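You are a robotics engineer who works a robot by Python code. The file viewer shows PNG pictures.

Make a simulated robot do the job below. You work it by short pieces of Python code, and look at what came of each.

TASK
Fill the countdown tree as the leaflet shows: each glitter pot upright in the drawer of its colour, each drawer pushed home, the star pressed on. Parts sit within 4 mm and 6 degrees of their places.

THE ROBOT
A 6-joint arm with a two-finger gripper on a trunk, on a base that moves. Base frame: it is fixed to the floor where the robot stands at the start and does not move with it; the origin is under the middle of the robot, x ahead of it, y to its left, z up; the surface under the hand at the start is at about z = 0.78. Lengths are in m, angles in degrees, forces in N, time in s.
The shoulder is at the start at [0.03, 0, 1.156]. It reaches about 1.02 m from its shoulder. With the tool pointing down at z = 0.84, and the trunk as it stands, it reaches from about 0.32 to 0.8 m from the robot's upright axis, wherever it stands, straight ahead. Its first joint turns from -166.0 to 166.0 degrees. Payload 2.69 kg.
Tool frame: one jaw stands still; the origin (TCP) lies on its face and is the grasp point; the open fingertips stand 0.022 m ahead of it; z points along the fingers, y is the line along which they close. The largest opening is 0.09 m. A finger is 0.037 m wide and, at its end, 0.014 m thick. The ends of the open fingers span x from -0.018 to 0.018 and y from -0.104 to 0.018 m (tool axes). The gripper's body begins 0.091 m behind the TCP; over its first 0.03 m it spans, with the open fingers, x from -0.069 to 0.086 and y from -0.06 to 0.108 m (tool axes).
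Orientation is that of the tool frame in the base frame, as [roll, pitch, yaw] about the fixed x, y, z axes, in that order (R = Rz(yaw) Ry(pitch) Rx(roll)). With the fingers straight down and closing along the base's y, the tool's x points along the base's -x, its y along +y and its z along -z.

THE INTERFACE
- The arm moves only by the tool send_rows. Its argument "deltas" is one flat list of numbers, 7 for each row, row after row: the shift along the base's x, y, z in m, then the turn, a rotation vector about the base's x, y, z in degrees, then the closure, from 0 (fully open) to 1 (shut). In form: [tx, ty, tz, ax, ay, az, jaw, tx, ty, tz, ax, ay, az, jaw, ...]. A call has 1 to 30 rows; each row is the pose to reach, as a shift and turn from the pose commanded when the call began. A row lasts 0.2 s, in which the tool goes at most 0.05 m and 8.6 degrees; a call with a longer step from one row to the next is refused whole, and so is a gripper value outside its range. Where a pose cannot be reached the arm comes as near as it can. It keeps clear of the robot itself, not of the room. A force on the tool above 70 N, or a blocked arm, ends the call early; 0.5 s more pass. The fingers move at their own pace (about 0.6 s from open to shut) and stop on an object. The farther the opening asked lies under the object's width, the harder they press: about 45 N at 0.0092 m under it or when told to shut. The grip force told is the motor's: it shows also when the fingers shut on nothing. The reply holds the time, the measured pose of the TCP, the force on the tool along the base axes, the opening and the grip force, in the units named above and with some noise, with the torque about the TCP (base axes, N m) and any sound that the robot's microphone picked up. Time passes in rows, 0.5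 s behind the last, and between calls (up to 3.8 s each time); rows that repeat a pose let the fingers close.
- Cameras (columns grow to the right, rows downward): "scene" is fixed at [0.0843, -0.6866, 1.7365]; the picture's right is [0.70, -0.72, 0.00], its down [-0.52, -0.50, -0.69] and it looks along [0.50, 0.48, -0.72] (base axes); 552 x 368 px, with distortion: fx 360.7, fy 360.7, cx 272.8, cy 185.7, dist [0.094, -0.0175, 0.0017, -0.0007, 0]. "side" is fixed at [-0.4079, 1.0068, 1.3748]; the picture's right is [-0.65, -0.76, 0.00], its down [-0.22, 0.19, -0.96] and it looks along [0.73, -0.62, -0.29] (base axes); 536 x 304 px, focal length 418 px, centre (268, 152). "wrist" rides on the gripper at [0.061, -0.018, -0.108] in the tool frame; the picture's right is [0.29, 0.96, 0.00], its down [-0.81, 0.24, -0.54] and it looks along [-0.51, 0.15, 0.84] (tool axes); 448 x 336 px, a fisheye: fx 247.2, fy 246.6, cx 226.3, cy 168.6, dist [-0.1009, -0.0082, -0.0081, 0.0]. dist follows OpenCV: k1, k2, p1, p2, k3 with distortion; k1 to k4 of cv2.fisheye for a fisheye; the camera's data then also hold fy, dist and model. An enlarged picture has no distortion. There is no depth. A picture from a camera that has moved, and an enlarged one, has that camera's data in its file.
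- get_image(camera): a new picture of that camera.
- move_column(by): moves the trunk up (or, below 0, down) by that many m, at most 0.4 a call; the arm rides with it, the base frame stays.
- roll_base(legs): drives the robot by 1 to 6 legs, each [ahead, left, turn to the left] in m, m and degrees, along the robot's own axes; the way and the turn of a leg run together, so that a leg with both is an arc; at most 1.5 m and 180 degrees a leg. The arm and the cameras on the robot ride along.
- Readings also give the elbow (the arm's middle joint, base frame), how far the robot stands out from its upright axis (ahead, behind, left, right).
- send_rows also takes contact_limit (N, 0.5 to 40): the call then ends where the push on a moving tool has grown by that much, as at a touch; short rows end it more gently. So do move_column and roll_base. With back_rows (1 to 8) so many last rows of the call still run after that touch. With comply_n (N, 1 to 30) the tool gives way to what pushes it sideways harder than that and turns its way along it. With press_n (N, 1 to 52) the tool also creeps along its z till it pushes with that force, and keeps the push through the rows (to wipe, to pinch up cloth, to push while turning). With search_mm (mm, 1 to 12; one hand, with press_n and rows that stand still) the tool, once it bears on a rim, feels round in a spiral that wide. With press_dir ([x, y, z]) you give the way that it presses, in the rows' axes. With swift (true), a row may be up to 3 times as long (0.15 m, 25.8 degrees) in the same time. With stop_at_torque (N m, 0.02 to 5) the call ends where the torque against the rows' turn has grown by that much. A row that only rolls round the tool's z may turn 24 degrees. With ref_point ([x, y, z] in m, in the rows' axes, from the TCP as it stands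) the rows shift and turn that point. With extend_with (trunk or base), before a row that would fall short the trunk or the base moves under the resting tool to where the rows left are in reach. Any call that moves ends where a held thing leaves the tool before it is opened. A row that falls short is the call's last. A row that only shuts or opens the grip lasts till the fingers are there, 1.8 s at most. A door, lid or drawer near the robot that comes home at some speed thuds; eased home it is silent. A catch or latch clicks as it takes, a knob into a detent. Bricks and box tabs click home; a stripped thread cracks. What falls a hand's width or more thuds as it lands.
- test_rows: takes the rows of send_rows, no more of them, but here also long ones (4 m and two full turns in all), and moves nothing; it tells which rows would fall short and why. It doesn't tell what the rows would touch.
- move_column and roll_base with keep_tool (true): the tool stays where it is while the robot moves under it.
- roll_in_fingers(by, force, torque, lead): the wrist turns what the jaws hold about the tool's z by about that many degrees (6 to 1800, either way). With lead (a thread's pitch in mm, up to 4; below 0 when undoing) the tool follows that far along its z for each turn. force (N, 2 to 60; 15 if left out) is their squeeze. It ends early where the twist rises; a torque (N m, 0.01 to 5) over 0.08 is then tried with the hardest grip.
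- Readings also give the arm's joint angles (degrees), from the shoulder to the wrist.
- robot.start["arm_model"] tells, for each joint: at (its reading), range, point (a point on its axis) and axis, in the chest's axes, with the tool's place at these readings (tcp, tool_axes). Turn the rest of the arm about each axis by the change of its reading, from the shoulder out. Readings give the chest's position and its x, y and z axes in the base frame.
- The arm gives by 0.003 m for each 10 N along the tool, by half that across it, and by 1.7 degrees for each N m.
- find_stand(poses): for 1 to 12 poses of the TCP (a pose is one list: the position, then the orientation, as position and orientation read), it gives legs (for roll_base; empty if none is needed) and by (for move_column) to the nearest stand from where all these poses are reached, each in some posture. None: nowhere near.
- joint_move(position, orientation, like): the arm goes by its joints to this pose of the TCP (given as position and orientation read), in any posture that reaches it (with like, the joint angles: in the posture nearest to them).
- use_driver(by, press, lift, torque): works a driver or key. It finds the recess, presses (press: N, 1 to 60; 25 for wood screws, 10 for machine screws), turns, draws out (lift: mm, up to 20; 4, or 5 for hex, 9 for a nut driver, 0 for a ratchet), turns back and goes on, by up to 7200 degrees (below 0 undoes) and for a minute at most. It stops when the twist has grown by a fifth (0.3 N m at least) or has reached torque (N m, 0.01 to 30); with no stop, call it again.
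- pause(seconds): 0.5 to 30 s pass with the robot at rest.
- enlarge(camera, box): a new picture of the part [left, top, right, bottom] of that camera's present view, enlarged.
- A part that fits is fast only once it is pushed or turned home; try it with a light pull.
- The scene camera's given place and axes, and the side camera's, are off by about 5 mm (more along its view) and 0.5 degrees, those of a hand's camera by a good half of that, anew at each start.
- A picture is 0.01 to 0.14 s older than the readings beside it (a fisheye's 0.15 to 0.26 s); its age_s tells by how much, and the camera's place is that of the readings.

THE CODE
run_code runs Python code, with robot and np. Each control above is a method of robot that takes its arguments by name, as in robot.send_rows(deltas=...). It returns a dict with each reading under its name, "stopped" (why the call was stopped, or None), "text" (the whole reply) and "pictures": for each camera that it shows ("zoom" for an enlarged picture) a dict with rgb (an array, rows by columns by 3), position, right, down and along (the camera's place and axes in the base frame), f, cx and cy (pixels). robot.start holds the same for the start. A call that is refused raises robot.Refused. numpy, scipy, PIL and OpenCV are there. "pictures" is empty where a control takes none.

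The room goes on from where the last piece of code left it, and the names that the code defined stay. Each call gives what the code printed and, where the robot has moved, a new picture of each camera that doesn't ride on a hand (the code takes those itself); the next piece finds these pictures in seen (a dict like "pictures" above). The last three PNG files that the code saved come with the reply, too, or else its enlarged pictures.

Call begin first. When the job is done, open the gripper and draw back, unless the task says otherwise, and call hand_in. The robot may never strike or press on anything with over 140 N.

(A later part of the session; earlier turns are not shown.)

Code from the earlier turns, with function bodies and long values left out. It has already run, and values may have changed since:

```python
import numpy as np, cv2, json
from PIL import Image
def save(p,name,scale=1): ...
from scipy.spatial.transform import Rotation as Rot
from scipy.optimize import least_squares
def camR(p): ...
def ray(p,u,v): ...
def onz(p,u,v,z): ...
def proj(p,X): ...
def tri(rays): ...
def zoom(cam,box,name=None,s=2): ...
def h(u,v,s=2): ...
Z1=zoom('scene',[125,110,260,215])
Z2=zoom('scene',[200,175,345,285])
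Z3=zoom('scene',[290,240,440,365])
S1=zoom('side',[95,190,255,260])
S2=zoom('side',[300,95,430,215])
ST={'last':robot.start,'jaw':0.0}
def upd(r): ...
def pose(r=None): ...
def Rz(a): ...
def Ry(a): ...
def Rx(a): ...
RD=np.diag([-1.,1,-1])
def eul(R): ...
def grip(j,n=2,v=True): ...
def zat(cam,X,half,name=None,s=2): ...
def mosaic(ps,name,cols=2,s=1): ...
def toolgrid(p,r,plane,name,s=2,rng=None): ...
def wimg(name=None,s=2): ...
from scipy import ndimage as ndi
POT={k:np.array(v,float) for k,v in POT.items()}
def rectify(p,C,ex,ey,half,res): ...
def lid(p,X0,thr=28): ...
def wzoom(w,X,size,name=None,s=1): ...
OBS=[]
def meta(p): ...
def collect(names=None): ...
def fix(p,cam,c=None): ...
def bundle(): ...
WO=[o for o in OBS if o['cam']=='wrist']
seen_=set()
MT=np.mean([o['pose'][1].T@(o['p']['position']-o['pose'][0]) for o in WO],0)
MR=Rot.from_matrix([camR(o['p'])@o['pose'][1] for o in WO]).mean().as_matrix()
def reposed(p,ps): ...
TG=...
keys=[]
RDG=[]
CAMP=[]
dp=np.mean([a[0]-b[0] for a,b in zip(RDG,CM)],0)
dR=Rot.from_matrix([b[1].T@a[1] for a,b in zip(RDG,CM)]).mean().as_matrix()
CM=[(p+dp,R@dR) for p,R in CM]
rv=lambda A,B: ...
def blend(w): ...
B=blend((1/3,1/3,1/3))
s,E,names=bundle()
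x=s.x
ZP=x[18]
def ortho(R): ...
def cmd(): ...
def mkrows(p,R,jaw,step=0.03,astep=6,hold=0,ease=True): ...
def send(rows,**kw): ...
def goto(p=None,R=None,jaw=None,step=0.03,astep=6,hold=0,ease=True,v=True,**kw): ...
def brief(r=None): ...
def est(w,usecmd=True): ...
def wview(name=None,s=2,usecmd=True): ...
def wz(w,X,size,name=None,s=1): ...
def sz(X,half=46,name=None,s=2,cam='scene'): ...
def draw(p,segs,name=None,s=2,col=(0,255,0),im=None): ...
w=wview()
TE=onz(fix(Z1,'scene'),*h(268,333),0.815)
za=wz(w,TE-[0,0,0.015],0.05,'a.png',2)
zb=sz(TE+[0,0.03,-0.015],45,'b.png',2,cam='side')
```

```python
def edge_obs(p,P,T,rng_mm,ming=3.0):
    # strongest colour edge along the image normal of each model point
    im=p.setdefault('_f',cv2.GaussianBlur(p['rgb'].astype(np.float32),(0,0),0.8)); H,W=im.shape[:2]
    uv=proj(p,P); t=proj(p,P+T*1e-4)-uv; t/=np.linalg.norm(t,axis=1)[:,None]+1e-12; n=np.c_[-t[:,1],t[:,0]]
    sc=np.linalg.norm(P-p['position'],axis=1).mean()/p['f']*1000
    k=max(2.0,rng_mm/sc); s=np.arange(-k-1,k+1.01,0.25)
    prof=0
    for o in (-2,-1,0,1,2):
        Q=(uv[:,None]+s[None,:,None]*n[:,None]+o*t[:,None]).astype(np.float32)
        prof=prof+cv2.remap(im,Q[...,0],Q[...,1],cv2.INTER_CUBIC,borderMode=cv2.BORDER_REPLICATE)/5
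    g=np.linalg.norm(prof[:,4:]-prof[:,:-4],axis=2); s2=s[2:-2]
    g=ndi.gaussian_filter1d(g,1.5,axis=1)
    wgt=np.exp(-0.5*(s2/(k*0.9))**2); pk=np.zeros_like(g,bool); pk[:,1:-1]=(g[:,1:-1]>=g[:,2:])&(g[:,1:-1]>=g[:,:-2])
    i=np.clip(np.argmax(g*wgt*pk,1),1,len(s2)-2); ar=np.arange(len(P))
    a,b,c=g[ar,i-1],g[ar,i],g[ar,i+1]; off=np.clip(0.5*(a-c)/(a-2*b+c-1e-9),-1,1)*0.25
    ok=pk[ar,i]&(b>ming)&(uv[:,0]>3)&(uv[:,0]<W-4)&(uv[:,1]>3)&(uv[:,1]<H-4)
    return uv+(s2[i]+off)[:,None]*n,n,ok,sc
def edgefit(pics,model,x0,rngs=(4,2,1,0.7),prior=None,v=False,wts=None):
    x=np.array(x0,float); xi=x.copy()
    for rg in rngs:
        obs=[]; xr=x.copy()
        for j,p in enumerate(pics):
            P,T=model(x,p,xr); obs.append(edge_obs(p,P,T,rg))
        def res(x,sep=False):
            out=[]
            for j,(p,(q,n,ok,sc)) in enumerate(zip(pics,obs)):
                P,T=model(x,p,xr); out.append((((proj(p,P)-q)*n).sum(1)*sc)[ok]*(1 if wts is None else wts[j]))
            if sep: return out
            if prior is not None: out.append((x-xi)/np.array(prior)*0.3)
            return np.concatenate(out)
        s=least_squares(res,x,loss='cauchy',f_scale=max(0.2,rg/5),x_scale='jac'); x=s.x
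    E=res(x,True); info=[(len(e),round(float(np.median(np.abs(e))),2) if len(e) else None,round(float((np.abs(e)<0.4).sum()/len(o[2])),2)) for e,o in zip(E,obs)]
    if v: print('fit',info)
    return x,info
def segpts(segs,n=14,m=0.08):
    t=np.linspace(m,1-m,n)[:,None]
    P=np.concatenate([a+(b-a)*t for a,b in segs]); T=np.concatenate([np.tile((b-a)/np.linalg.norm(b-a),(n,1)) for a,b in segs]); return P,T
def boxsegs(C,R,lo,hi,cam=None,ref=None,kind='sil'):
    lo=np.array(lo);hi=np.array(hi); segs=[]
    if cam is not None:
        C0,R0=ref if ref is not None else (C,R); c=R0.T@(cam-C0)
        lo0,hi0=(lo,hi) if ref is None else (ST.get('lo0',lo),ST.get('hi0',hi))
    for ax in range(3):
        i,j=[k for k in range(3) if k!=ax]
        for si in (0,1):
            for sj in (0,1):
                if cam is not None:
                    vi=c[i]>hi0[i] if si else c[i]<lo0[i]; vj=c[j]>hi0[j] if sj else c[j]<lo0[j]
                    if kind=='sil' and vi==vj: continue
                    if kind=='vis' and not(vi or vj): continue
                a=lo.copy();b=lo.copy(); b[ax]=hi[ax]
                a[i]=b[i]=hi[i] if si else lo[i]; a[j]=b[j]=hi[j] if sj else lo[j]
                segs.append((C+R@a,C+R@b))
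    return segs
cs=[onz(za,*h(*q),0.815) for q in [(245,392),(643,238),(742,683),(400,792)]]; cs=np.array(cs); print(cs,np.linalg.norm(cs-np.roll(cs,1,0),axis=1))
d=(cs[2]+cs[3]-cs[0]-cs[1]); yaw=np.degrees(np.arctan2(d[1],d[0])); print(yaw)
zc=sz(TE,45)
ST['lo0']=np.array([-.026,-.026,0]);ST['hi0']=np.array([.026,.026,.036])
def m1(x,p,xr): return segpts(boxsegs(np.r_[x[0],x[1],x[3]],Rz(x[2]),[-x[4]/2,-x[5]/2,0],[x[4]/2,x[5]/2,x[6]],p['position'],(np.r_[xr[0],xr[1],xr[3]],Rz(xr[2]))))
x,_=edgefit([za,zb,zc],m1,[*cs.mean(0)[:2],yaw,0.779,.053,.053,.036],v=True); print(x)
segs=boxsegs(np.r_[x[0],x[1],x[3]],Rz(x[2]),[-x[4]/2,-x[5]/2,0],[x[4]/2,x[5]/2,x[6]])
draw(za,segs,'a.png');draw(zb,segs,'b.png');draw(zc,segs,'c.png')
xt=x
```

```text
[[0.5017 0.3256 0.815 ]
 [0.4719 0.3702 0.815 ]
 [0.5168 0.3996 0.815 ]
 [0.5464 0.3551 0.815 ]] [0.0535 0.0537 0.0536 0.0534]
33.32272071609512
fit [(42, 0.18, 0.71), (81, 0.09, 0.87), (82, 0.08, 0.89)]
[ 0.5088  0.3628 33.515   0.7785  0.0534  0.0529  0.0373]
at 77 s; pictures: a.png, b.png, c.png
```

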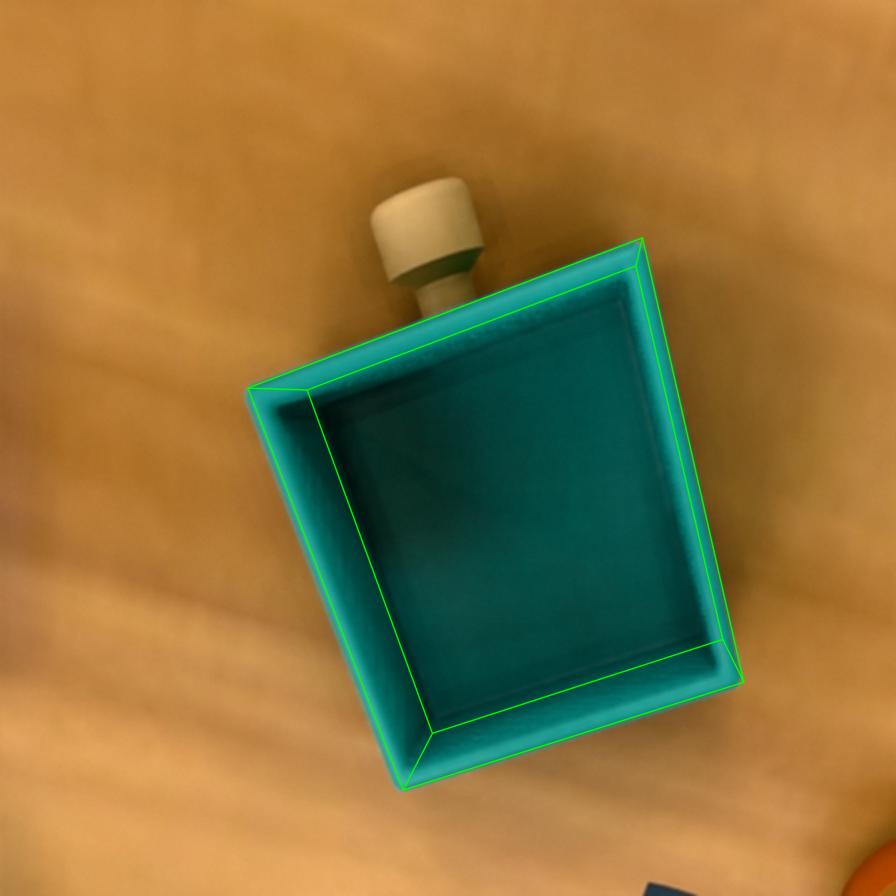

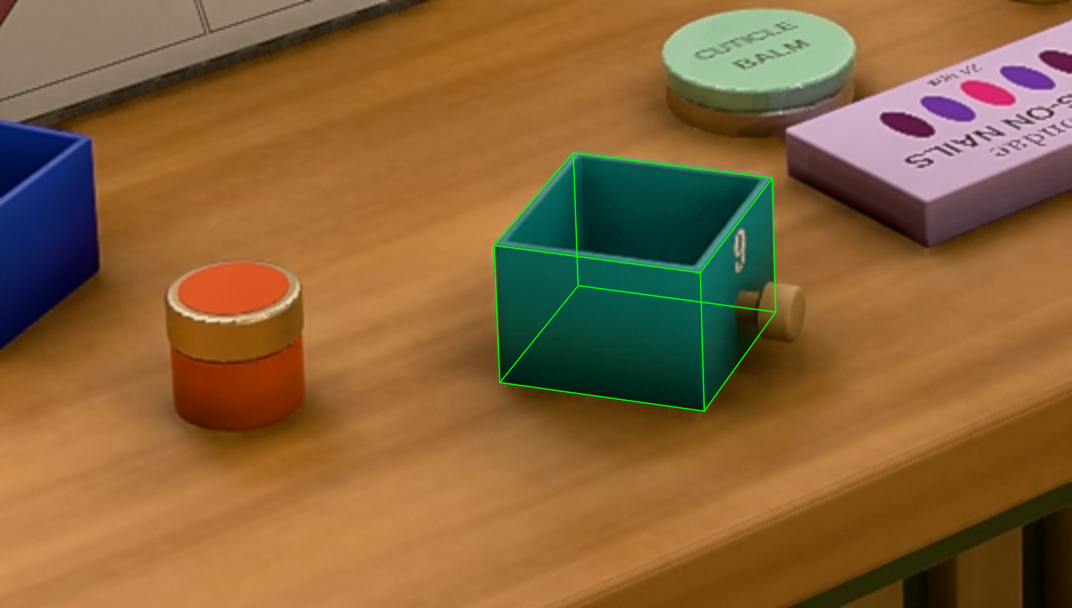

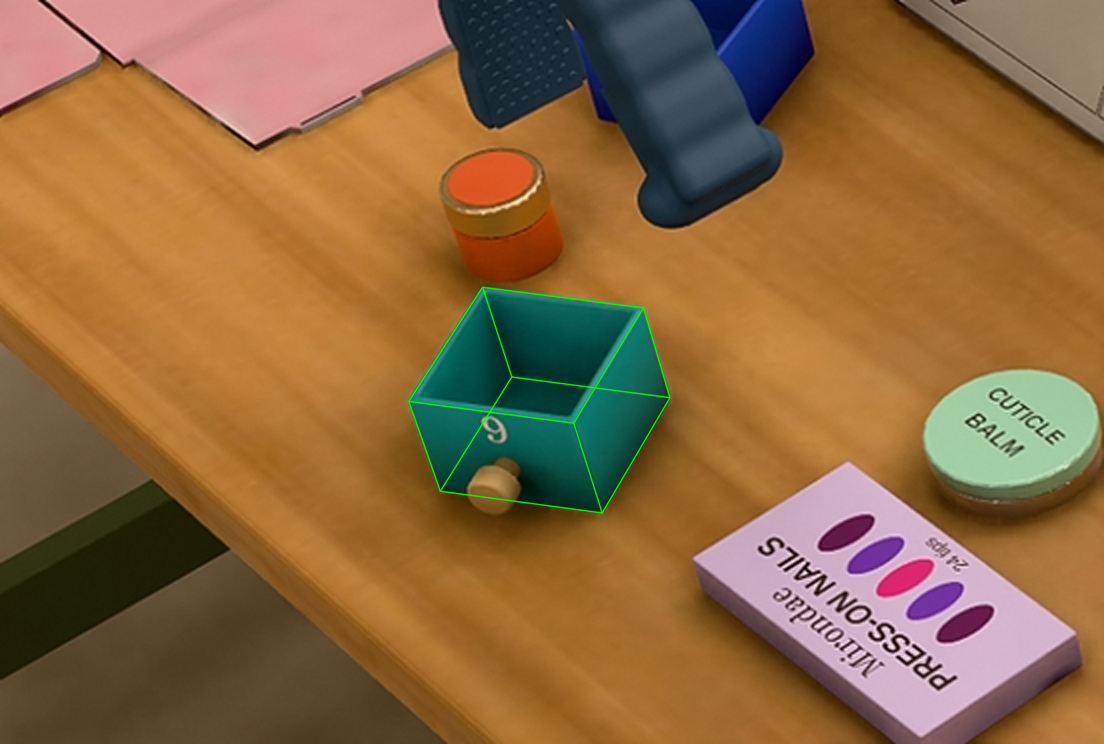

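```python
DD,DW,DH,ZT0=0.0534,0.053,0.0373,0.7787
def dsegs(x,cam=None,xr=None,kind='sil'):
    ST['lo0']=np.array([-DD/2,-DW/2,0]);ST['hi0']=np.array([DD/2,DW/2,DH])
    z=x[3] if len(x)>3 else ZT0
    return boxsegs(np.r_[x[0],x[1],z],Rz(x[2]),ST['lo0'],ST['hi0'],cam,None if xr is None else (np.r_[xr[0],xr[1],ZT0],Rz(xr[2])),kind)
def m2(x,p,xr): return segpts(dsegs(x,p['position'],xr))
# top corners: front-left, front-right, back-right, back-left (seen from the knob)
CORN={'red':(Z2,[(377,243),(463,291),(529,224),(444,178)]),'pink':(Z2,[(510,567),(608,628),(680,545),(582,486)]),'white':(Z2,[(665,417),(758,476),(830,406),(736,348)]),
'purple':(Z2,[(816,614),(941,603),(920,501),(798,507)]),'black':(Z2,[(177,360),(285,394),(331,314),(230,281)]),'orange':(Z2,[(212,77),(277,124),(357,76),(290,28)]),
'yellow':(Z1,[(497,647),(607,671),(648,592),(545,571)]),'mint':(Z3,[(735,212),(847,270),(887,190),(778,131)]),'blue':(Z1,[(411,103),(331,93),(288,146),(373,158)])}
DR={'teal':xt[:3].copy()}; ims=[]
for n,(Z,c) in CORN.items():
    P=np.array([onz(fix(Z,'scene'),*h(*q),ZT0+DH) for q in c]); d=P[2]+P[3]-P[0]-P[1]; x0=np.r_[P.mean(0)[:2],np.degrees(np.arctan2(d[1],d[0]))]
    X=np.r_[x0[:2],0.80]; pics=[sz(X,46)] if n!='blue' else [fix(Z1,'scene'),fix(S1,'side')]
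    x,info=edgefit(pics,m2,x0,rngs=(2.5,1.5,0.8)); DR[n]=x; print(n,x,info)
    im=draw(pics[0],dsegs(x),s=1); u,v=proj(pics[0],X)[0].astype(int); ims.append(im[max(0,v-110):v+110,max(0,u-110):u+110])
mosaic(ims,'a.png',5,1.3)
TS=sz([0.82,-0.46,0.92],66,'b.png',2); TSd=sz([0.82,-0.46,0.94],50,'c.png',2,cam='side')
```

```text
red [ 0.605  -0.1127  7.7838] [(82, 0.11, 0.94)]
pink [ 0.5212 -0.2868  7.4253] [(84, 0.13, 0.77)]
white [ 0.6248 -0.2844  3.3735] [(83, 0.12, 0.95)]
purple [ 0.6034 -0.372  48.3822] [(83, 0.14, 0.9)]
black [ 0.4963 -0.091  21.0266] [(83, 0.06, 0.92)]
orange [ 0.6174  0.025  -1.7633] [(83, 0.11, 0.96)]
yellow [ 0.4954  0.0759 27.0892] [(83, 0.06, 0.92)]
mint [ 0.737  -0.5823  8.5296] [(63, 0.13, 0.63)]
blue [   0.6444    0.4792 -152.278 ] [(84, 0.13, 0.99), (84, 0.61, 0.33)]
at 77 s; pictures: a.png, b.png, c.png
```

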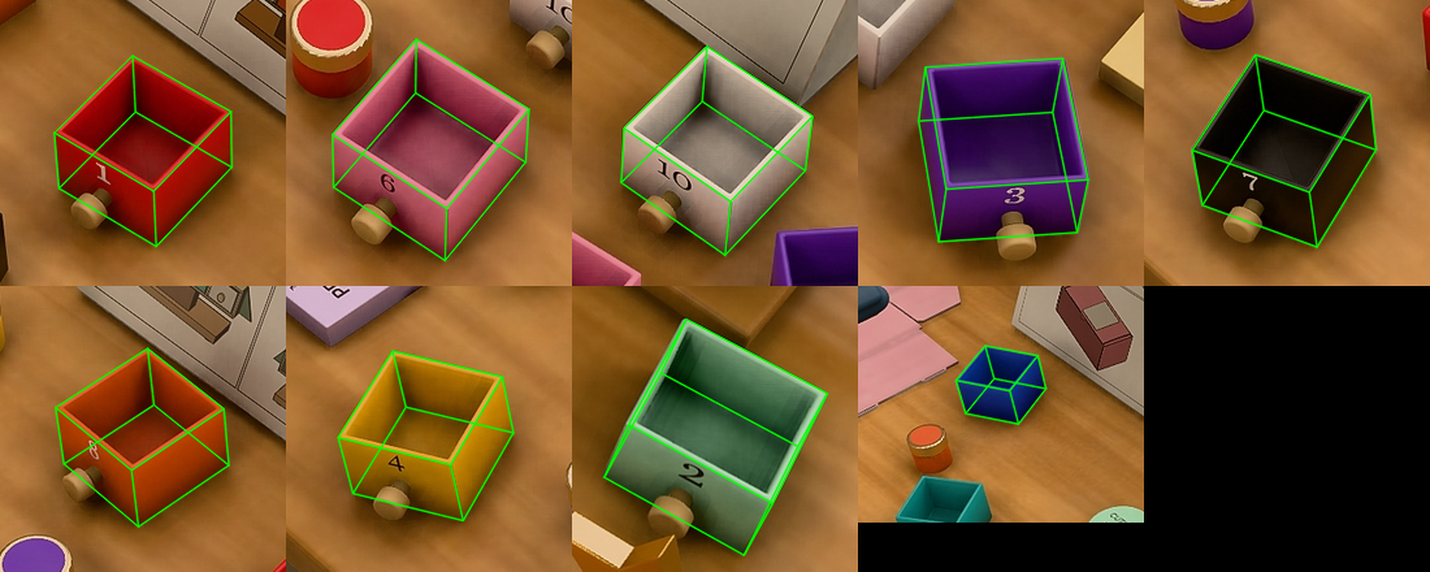

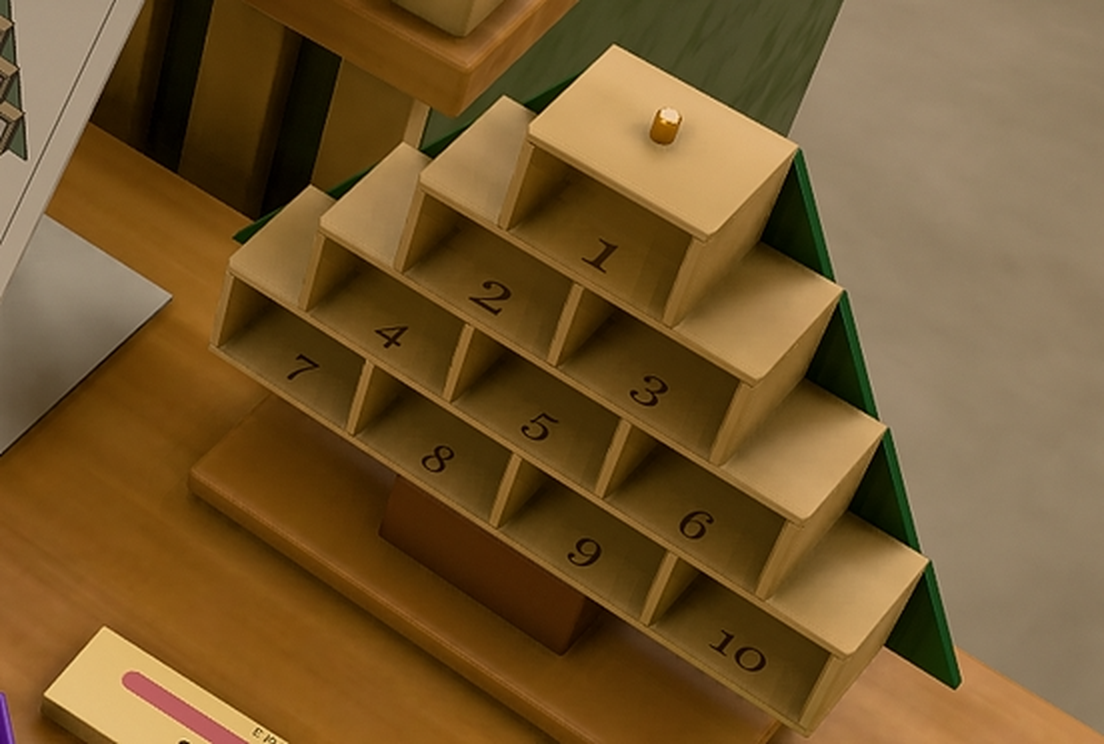

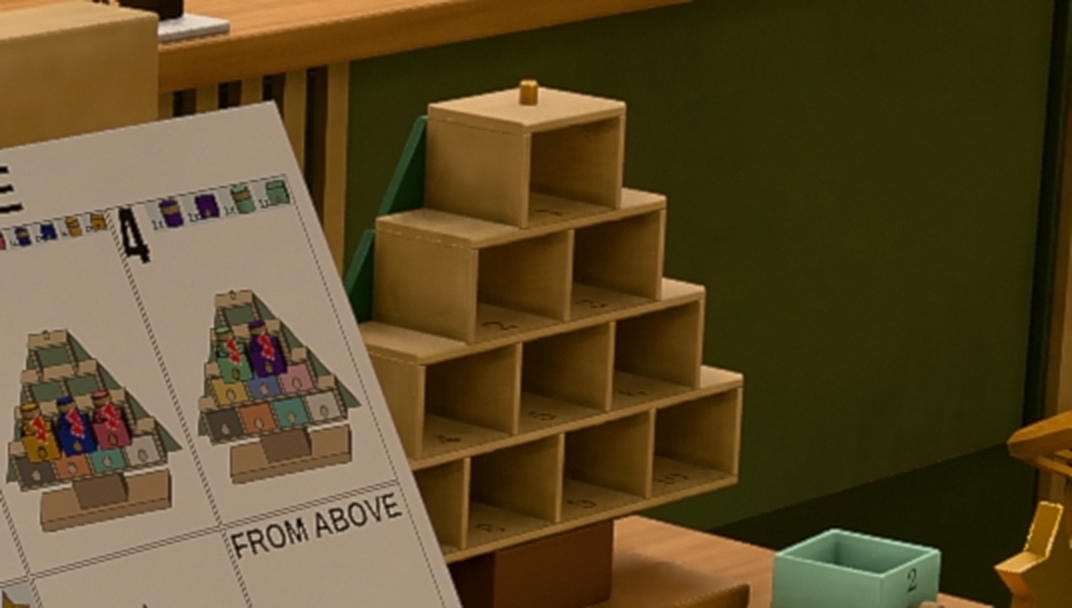

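```python
pairs={'top FL':((528,128),(526,125)),'top FR':((707,234),(626,101)),'top BL':((614,44),(428,104)),'r2 FL':((420,180),(474,240)),'r2 FR':((752,379),(666,195)),'r3 FR':((802,518),(705,287)),'r4 FR':((843,653),(744,375)),'r4 FRb':((808,736),(739,483)),'peg':((667,114),(529,81))}
for k,(a,b) in pairs.items(): print(k,tri([ray(TS,*h(*a)),ray(TSd,*h(*b))]))
RT=Ry(-30)@RD
def P6(p,R): return [float(v) for v in np.r_[p,eul(R)]]
try:
    r=robot.find_stand(poses=[P6([0.79,-0.55,0.87],RT),P6([0.80,-0.37,0.87],RT),P6([0.80,-0.46,1.02],RT),P6([0.83,-0.46,1.12],RD),P6([0.485,-0.43,0.80],RD),P6([0.6,-0.28,0.80],RT)])
    print(r['text'])
except Exception as e: print(e)
```

```text
top FL (array([ 0.8069, -0.427 ,  1.0194]), [0.0008326866559915621, 0.0008326866559914237])
top FR (array([ 0.8057, -0.4919,  1.0207]), [0.00044068222510406047, 0.0004406822251046365])
top BL (array([ 0.8607, -0.4264,  1.0204]), [5.953164619912909e-05, 5.95316461988258e-05])
r2 FL (array([ 0.8067, -0.3972,  0.9738]), [0.00025636557357503555, 0.0002563655735750351])
r2 FR (array([ 0.8053, -0.5218,  0.9755]), [0.0005609561629335118, 0.000560956162933473])
r3 FR (array([ 0.8064, -0.5533,  0.9297]), [0.00012583004566554088, 0.00012583004566535426])
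r4 FR (array([ 0.8052, -0.5832,  0.8847]), [8.46735333140383e-05, 8.4673533313829e-05])
r4 FRb (array([ 0.8073, -0.5856,  0.834 ]), [0.0008475057087835518, 0.0008475057087836361])
peg (array([ 0.833 , -0.4591,  1.0303]), [0.0002635089010237536, 0.00026350890102337556])
legs: [[0.225, -0.225, 0.0]]
by: 0.1
at 77 s; pictures: scene, side
```

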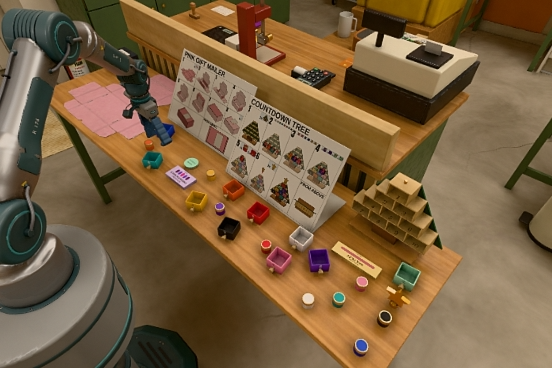

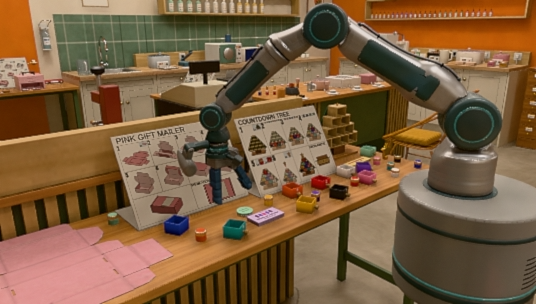

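```python
def base(): return np.array(ST['last']['robot x, y, heading'],float)
def drive(x,y,hd=0):
    b=base(); d=Rz(-b[2])[:2,:2]@(np.array([x,y])-b[:2]); pc,Rc=cmd()
    r=upd(robot.roll_base(legs=[[float(d[0]),float(d[1]),float(hd-b[2])]])); b2=base()
    Rr=Rz(b2[2]-b[2]); pc2=Rr@(pc-np.r_[b[:2],0])+np.r_[b2[:2],0]
    print('base',b2,'read-pred',((pose()[0]-pc2)*1000).round(1),r['stopped'])
    ST['cmd']=((pc2+pose()[0])/2,Rot.from_matrix([Rr@Rc,pose()[1]]).mean().as_matrix())
    return r
goto([0.50,0.3,1.05],RD,v=False)
goto([0.48,-0.1,1.05],RD,step=0.04)
r=drive(0.02,-0.27); print(r['text'])
def potcheck(names):
    w=wview()
    for n in names:
        X=POT[n]; z=wz(w,X,0.04); L=lid(z,X)
        print(n,None if L is None else (((L['C']-X)*1000).round(1),round(L['rad']*1000,2),round(L['sd']*1000,2)))
goto([0.49,-0.42,0.93],RD,hold=2)
potcheck(['white','teal','pink','blue'])
```

```text
t 83.1 p [0.4798, -0.101, 1.0502] o [179.9, 0.0, -179.9] F [-0.6, 0.4, 0.2] M [-0.03, -0.02, -0.03] gap 0.0901 g 0.0 | 
base [ 0.0265 -0.2705  0.2   ] read-pred [-7.2 -0.   0.3] None
clock: 85.0
position: [0.503, -0.3671, 1.0503]
orientation: [-179.9, 0.1, -179.7]
force: [-1.4, 0.2, -0.3]
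moment: [-0.01, 0.0, 0.0]
finger_gap: 0.0901
grasp_force: 0.1
joint angles: [12.5, 18.5, 0.0, 116.8, 0.0, 44.6, -12.6]
elbow: [0.219, -0.3065, 1.5297]
trunk travel left (down, up): [-0.225, 0.315]
robot x, y, heading: [0.0265, -0.2705, 0.2]
stands out: [0.563, 0.27, 0.27, 0.27]
chest position: [0.0273, -0.2703, 1.1556]
chest axes: [[1.0, 0.0018, -0.0025], [-0.0018, 1.0, -0.0001], [0.0025, 0.0001, 1.0]]
t 87.1 p [0.4869, -0.4216, 0.9296] o [-179.9, 0.0, -179.8] F [-0.8, -0.1, 0.2] M [-0.01, 0.02, -0.01] gap 0.0901 g 0.2 |  mean force: [-0.01, -0.39, -0.07]
white (array([1. , 1.6, 0. ]), np.float64(13.22), np.float64(0.07))
teal (array([0.6, 1.5, 0. ]), np.float64(12.99), np.float64(0.06))
pink (array([0.6, 1.4, 0. ]), np.float64(13.15), np.float64(0.09))
blue (array([0.5, 1.7, 0. ]), np.float64(12.17), np.float64(0.17))
at 87 s; pictures: scene, side, 193_zoom.png, 194_zoom.png, 195_zoom.png
```

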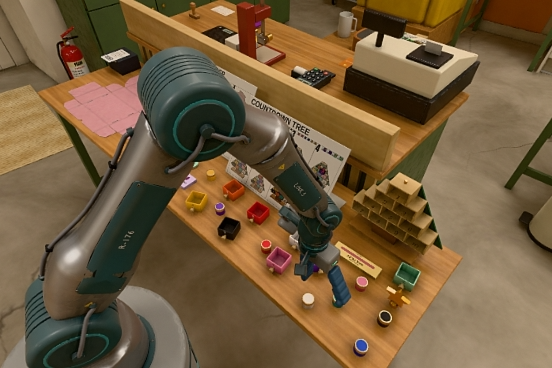

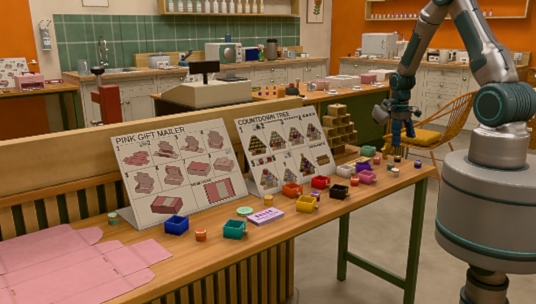

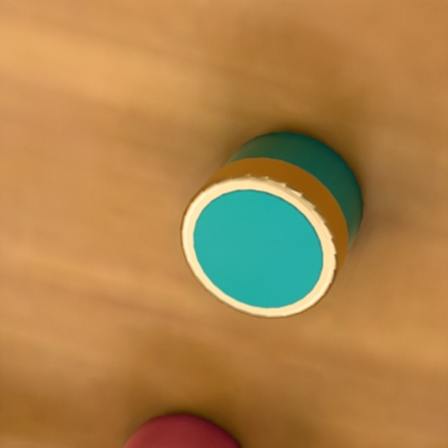

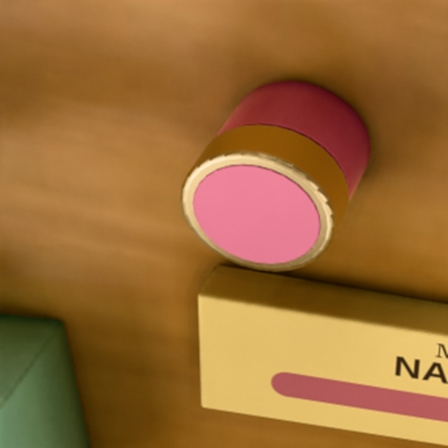

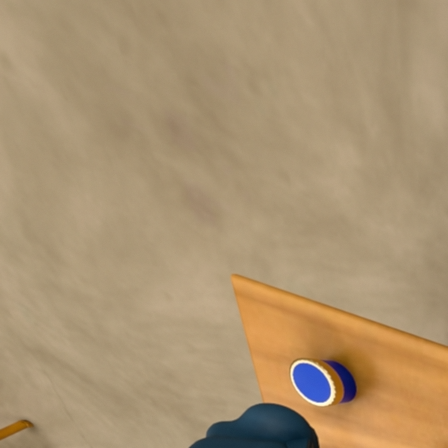

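```python
ST['cmd']=pose(); ST['n']=1
def send(rows,**kw):
    rows=np.array(rows,float); r=upd(robot.send_rows(deltas=[float(x) for x in np.ravel(rows)],**kw))
    p0,R0=cmd(); pc=p0+rows[-1,:3]; Rc=ortho(Rot.from_rotvec(rows[-1,3:6],degrees=True).as_matrix()@R0); pm,Rm=pose(r)
    if r['stopped'] or any(k in kw for k in ('press_n','comply_n')) or (np.linalg.norm(pm-pc)>0.006):
        if not r['stopped']: print('note: read-cmd',((pm-pc)*1000).round(1))
        ST['cmd']=(pm,Rm); ST['n']=1
    else:
        moved=np.linalg.norm(rows[-1,:3])>0.002 or np.linalg.norm(rows[-1,3:6])>1
        if moved and len(rows)>2 and np.allclose(rows[-1,:6],rows[-2,:6]) and np.linalg.norm(r.get('mean force',r['force']))<2.0:
            ST['n']=min(ST['n']+1,7); g=1/ST['n']
            pc=pc+g*(pm-pc); Rc=Rot.from_rotvec(g*Rot.from_matrix(Rm@Rc.T).as_rotvec()).as_matrix()@Rc
        ST['cmd']=(pc,Rc)
    return r
def chest():
    r=ST['last']; return np.array(r['chest position']),np.array(r['chest axes'])
def drive(x,y,hd=0):
    c,A=chest(); h0=np.degrees(np.arctan2(A[0][1],A[0][0])); d=Rz(-h0)[:2,:2]@(np.array([x,y])-c[:2])
    r=upd(robot.roll_base(legs=[[float(d[0]),float(d[1]),float(hd-h0)]]))
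    if r['stopped']: print('STOP',r['text'])
    r=upd(robot.pause(seconds=0.5)); ST['cmd']=pose(); ST['n']=1
    print('chest',chest()[0],'tcp',r['position'],r['orientation']); return r
goto([0.55,-0.42,1.0],RD,hold=2,v=False)
TW=[]
goto([0.66,-0.43,0.98],Ry(-30)@RD,hold=2); print(ST['last']['joint angles'])
w=wview('a.png'); TW.append(wz(w,[0.806,-0.46,0.90],0.13,'b.png',2))
```

```text
t 91.1 p [0.6599, -0.4319, 0.9811] o [179.8, 29.7, 179.8] F [0.4, 0.6, -0.6] M [0.0, -0.03, -0.02] gap 0.0901 g 0.0 |  mean force: [0.16, -0.56, -0.26]
[18.4, 34.0, 0.0, 110.3, 52.0, 11.4, -67.2]
at 91 s; pictures: scene, side, a.png, b.png
```

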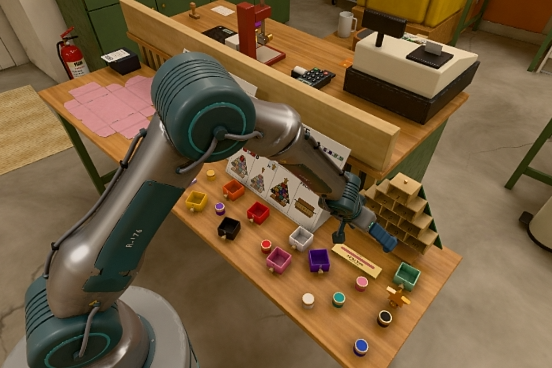

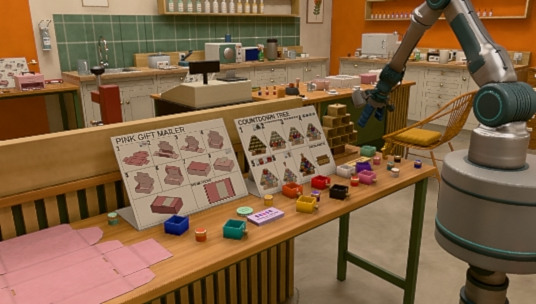

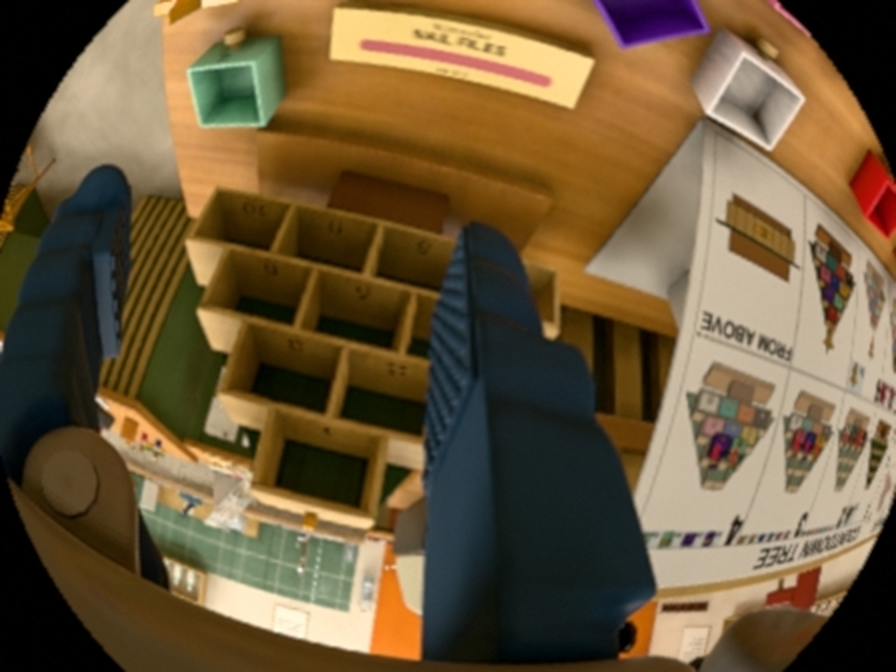

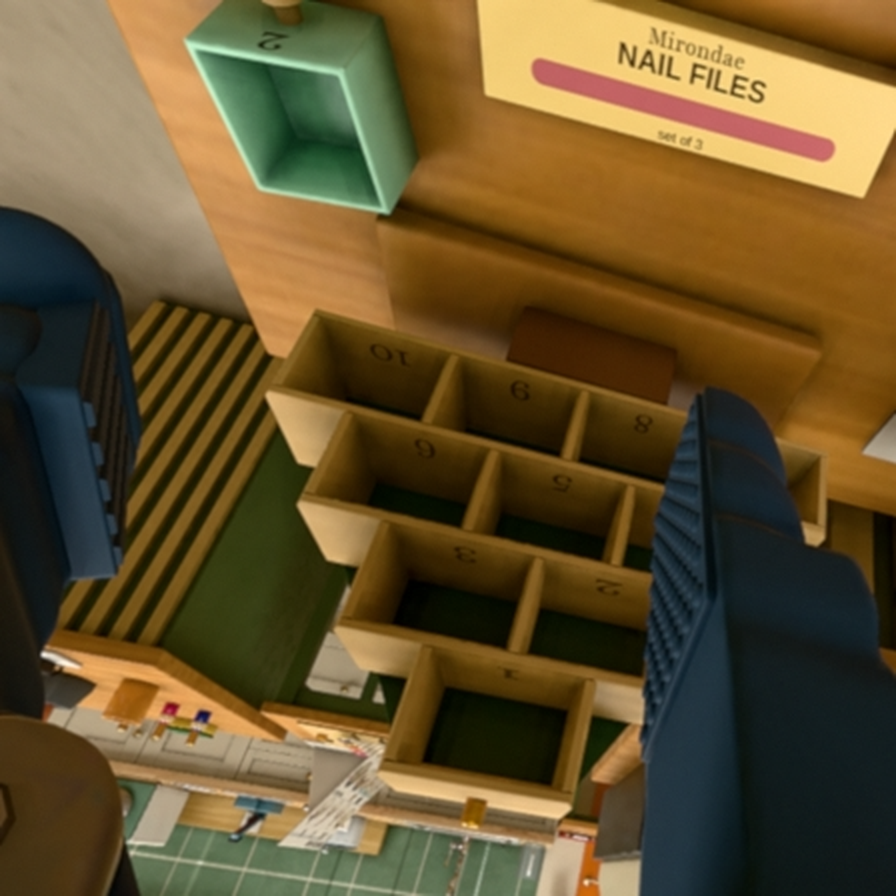

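```python
def barc(g):
    y=-(g+0.009); return y,-0.082+np.sqrt(0.0896**2-(y+0.05)**2)
def hidden(p,P,ps=None,gap=None):
    # True where the fingers hide world points P from the camera
    ps=ps or p.get('ps')
    if ps is None: return np.zeros(len(P),bool)
    gap=p.get('gap',0.09) if gap is None else gap
    c=ps[1].T@(p['position']-ps[0]); Q=(P-ps[0])@ps[1]; D=Q-c; L=np.linalg.norm(D,axis=1)[:,None]; D=D/L
    def hit(c,D,lo,hi):
        t0=(np.array(lo)-c)/(D+1e-12);t1=(np.array(hi)-c)/(D+1e-12)
        a=np.minimum(t0,t1).max(1); b=np.maximum(t0,t1).min(1); return (a<b)&(b>0)&(a<L[:,0]-0.001)
    m=hit(c,D,[-.021,-.001,-.1],[.021,.022,.024])
    y,z=barc(gap); a=np.arctan2(y+0.05,z+0.082); Rf=Rot.from_euler('x',-a).as_matrix(); o=np.array([0,-0.05,-0.082])
    m|=hit(Rf.T@(c-o),D@Rf,[-.024,-.02,-.015],[.024,.010,.1])
    return m
def wview(name=None,s=2,usecmd=True):
    w=wimg(name,s); ps=est(w,usecmd); ST['est']=ps
    q=fix(reposed(w,ps),'wrist'); q['ps']=ps; q['gap']=ST['last']['finger_gap']; return q
def wz(w,X,size,name=None,s=1):
    z=wzoom(w,X,size,name,s); q=fix(reposed(z,w['ps']),'wrist'); q['ps']=w['ps']; q['gap']=w['gap']; return q
_eo=edge_obs
def edge_obs(p,P,T,rng_mm,ming=3.0):
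    q,n,ok,sc=_eo(p,P,T,rng_mm,ming); return q,n,ok&~hidden(p,P),sc
TW=[]
for p_ in [[0.70,-0.50,0.93],[0.72,-0.43,0.95],[0.73,-0.43,1.04]]:
    goto(p_,Ry(-30)@RD,hold=2,v=False); print(ST['last']['joint angles'])
    w=wview(); C=np.array([0.806,p_[1]-0.025,p_[2]-0.05]); TW.append(wz(w,C,0.07))
goto([0.6,-0.40,1.08],Ry(-30)@RD,hold=2,v=False)
TS1=sz([0.81,-0.50,0.87],46); TS2=sz([0.82,-0.46,0.97],46)
def tsegs(x,cam=None,allv=False):
    O=np.array(x[:3]); R=Rz(x[3]); py,t,pz,ts=x[4:8]; segs=[]
    W=lambda y,z,d=0:O+R@np.array([d,y,z])
    for row in range(4):
        n=4-row; z0=row*pz+ts; z1=(row+1)*pz
        for i in range(n):
            yc=((n-1)/2-i)*py; a=yc+(py-t)/2; b=yc-(py-t)/2
            segs+=[(W(a,z0),W(a,z1)),(W(b,z0),W(b,z1)),(W(a,z1),W(b,z1)),(W(a,z0),W(b,z0))]
    segs+=[(W(2*py,0),W(py*.7,0)),(W(-2*py,0),W(-py*.7,0))]
    hw=(py+t)/2; zt=4*pz+ts
    segs+=[(W(hw,zt),W(-hw,zt))]
    if allv: segs+=[(W(hw,zt),W(hw,zt,.054)),(W(-hw,zt),W(-hw,zt,.054)),(W(hw,zt,.054),W(-hw,zt,.054))]
    return segs
def m3(x,p,xr): return segpts(tsegs(x),n=8,m=0.15)
x0=[0.8062,-0.4595,0.8355,-0.3,0.0609,0.0033,0.0453,0.0033]
TREE,info=edgefit(TW+[TS,TSd],m3,x0,rngs=(1.5,1,0.7,0.7),v=True); print(TREE)
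for p in TW+[TS,TSd]:
    x,_=edgefit([p],lambda x,p,xr:m3(np.r_[x,TREE[3:]],p,xr),TREE[:3],rngs=(1,0.7),prior=[.001]*3); print(((x-TREE[:3])*1000).round(2),_)
mosaic([draw(p,tsegs(TREE,allv=True),s=1.7) for p in TW[:2]],'a.png',2)
draw(TS,tsegs(TREE,allv=True),'b.png'); draw(TW[2],tsegs(TREE,allv=True),'c.png');
```

```text
[23.6, 45.1, 0.0, 98.0, 52.4, 14.5, -72.1]
[16.3, 42.6, 0.0, 99.0, 40.7, 12.2, -54.0]
[16.1, 35.3, 0.0, 95.9, 22.3, 21.1, -34.9]
fit [(76, 0.24, 0.14), (177, 0.29, 0.38), (225, 0.37, 0.35), (344, 0.15, 0.97), (322, 0.15, 0.87)]
[ 0.8068 -0.4595  0.8344 -0.0981  0.0612  0.0038  0.0452  0.0034]
[ 2.07 -0.35 -1.36] [(80, 0.09, 0.2)]
[-0.06  0.   -0.37] [(194, 0.09, 0.42)]
[-0.49  0.57  0.86] [(240, 0.08, 0.62)]
[-0.4  -0.07  0.65] [(344, 0.1, 0.97)]
[ 0.33 -0.63 -0.3 ] [(322, 0.11, 0.92)]
at 98 s; pictures: scene, side, a.png, b.png, c.png
```

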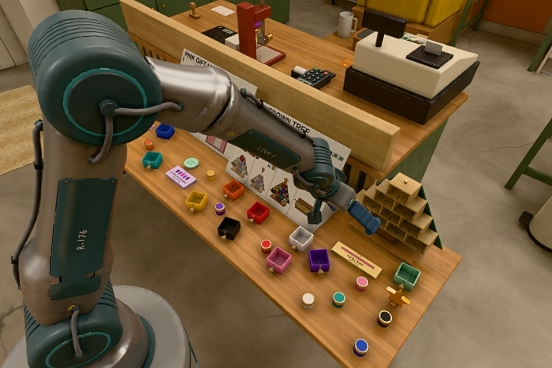

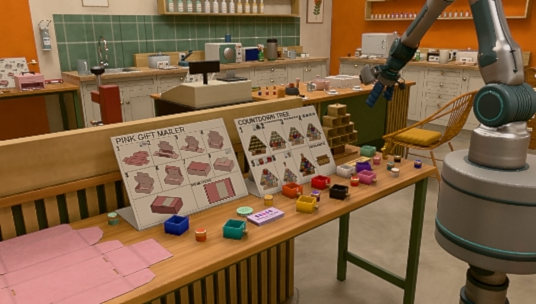

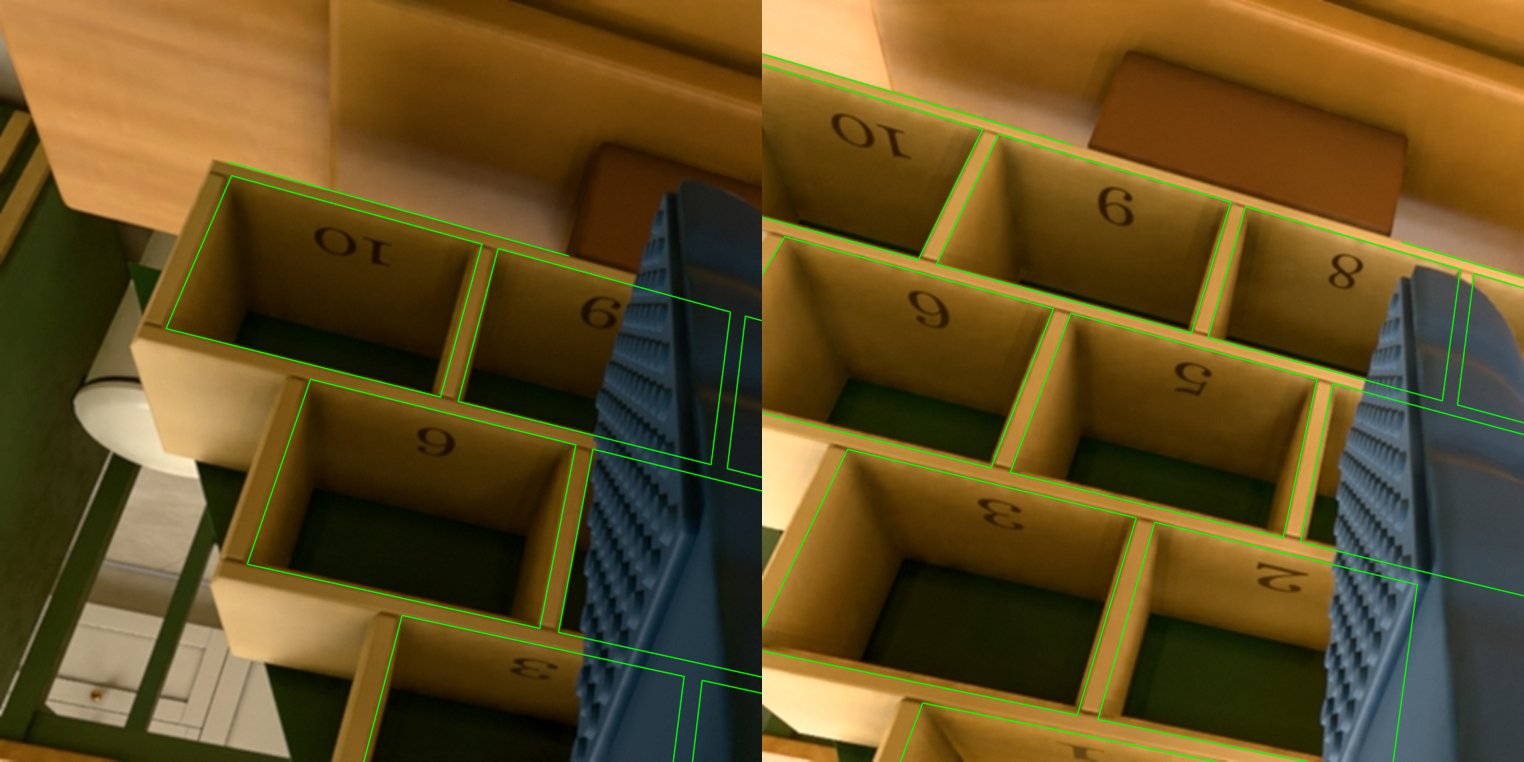

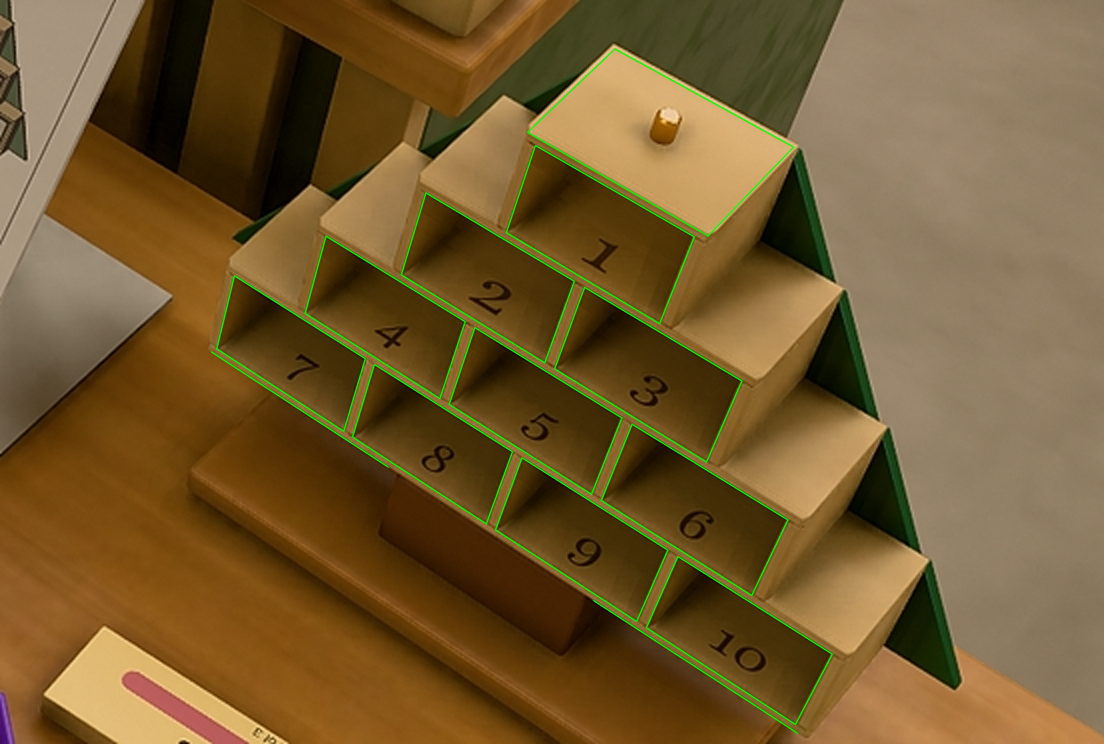

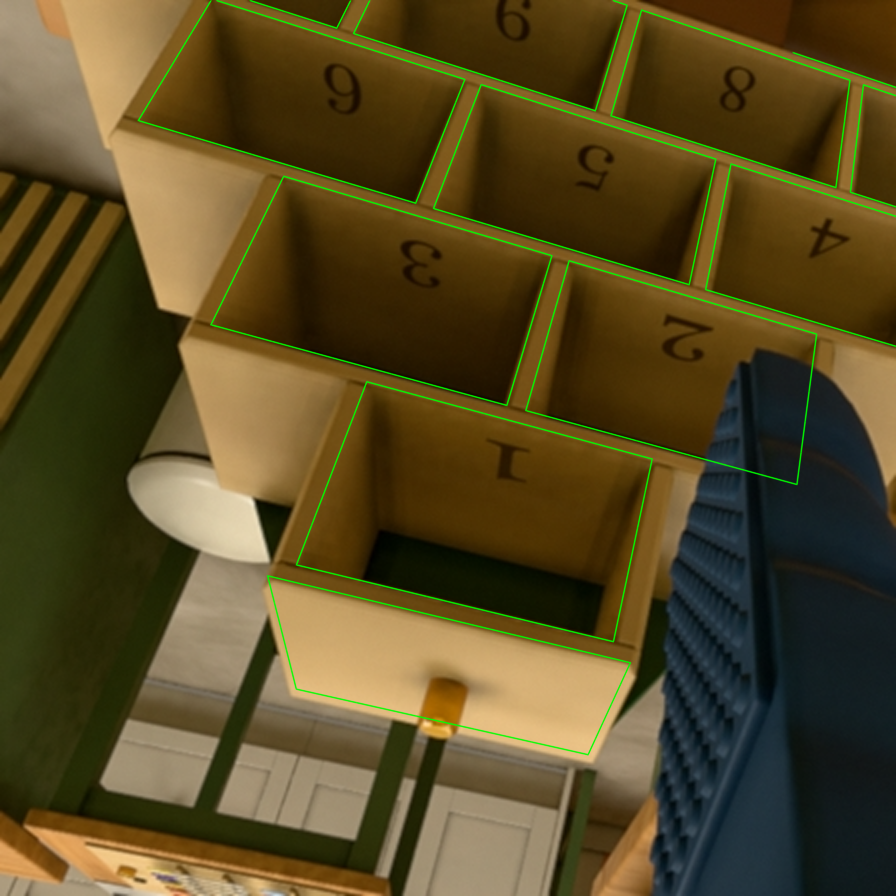

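```python
ZL=dict(meta(Z1)); ZL.update(f=930.1,cx=238.4,cy=245.4); ZL=fix(ZL,'scene'); F1,F2,F3=[fix(z,'scene') for z in (Z1,Z2,Z3)]; G1,G2=fix(S1,'side'),fix(S2,'side')
LTR,e=tri([ray(ZL,439,153),ray(TSd,*h(273,101))]); LBR=onz(F2,*h(822,395),ZT0); LBL=onz(F1,*h(780,440),ZT0); print(LTR,e,LBR,LBL)
MBL=onz(G1,*h(297,345),ZT0); MBR=onz(G1,*h(1027,103),ZT0); print('mailer',MBL,MBR,onz(F1,*h(376,62),ZT0),'foot',onz(G1,*h(133,211),ZT0))
s0=fix(robot.start['pictures']['scene'],'scene'); d0=fix(robot.start['pictures']['side'],'side')
MTL,e=tri([ray(s0,184.5,47.5),ray(d0,108.5,137.5)]); print(MTL,e); MTR,e=tri([ray(s0,256,87),ray(d0,223,118)]); print(MTR,e)
NF=np.array([onz(F3,*h(*q),0.79) for q in [(399,12),(659,178),(617,233),(355,63)]]); print('files',NF)
PN=np.array([onz(F1,*h(*q),0.792) for q in [(443,392),(577,489),(488,548),(357,443)]]); print('nails',PN)
print('balm',onz(F1,*h(537,373),0.793))
print('star tip',tri([ray(F3,*h(770,299)),ray(G2,*h(643,243))]),'base',onz(F3,*h(724,386),ZT0+0.004),onz(G2,*h(637,322),ZT0))
print('counter corner',tri([ray(TS,*h(466,72)),ray(TSd,*h(160,60))]))
goto([0.58,-0.55,0.98],RD,hold=2)
w=wview(); SX=np.array([0.655,-0.605,0.815])
sw=wz(w,SX,0.055,'a.png',2); sd=sz(SX,45,'b.png',2,cam='side'); ss=sz(SX,46,'c.png',2)
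```

```text
[ 0.8202 -0.2874  1.0447] [0.0003652117552979461, 0.00036521175529782444] [ 0.6789 -0.2869  0.7787] [0.6694 0.1303 0.7787]
mailer [0.7188 0.5674 0.7787] [0.7254 0.1447 0.7787] [0.7159 0.57   0.7787] foot [0.9102 0.5695 0.7787]
[0.8694 0.5745 1.0437] [0.00021750031583949952, 0.00021750031583965608]
[0.8624 0.1511 1.0465] [0.0008588228293226086, 0.0008588228293223828]
files [[ 0.7054 -0.3699  0.79  ]
 [ 0.7149 -0.5196  0.79  ]
 [ 0.6753 -0.5215  0.79  ]
 [ 0.6648 -0.3728  0.79  ]]
nails [[0.5597 0.2768 0.792 ]
 [0.5645 0.1665 0.792 ]
 [0.5073 0.1652 0.792 ]
 [0.5051 0.2769 0.792 ]]
balm [0.6034 0.2518 0.793 ]
star tip (array([ 0.6526, -0.5984,  0.8555]), [0.000702700050109883, 0.0007027000501098801]) base [ 0.6476 -0.5986  0.7827] [ 0.6543 -0.6023  0.7787]
counter corner (array([ 0.9027, -0.3555,  1.0024]), [0.05265812868275122, 0.0526581286827513])
t 100.7 p [0.5791, -0.5507, 0.9803] o [180.0, 0.3, -179.8] F [-0.7, -0.7, 0.4] M [0.02, 0.02, -0.03] gap 0.0901 g 0.0 |  mean force: [-0.25, -0.21, 0.15]
at 101 s; pictures: scene, side, a.png, b.png, c.png
```

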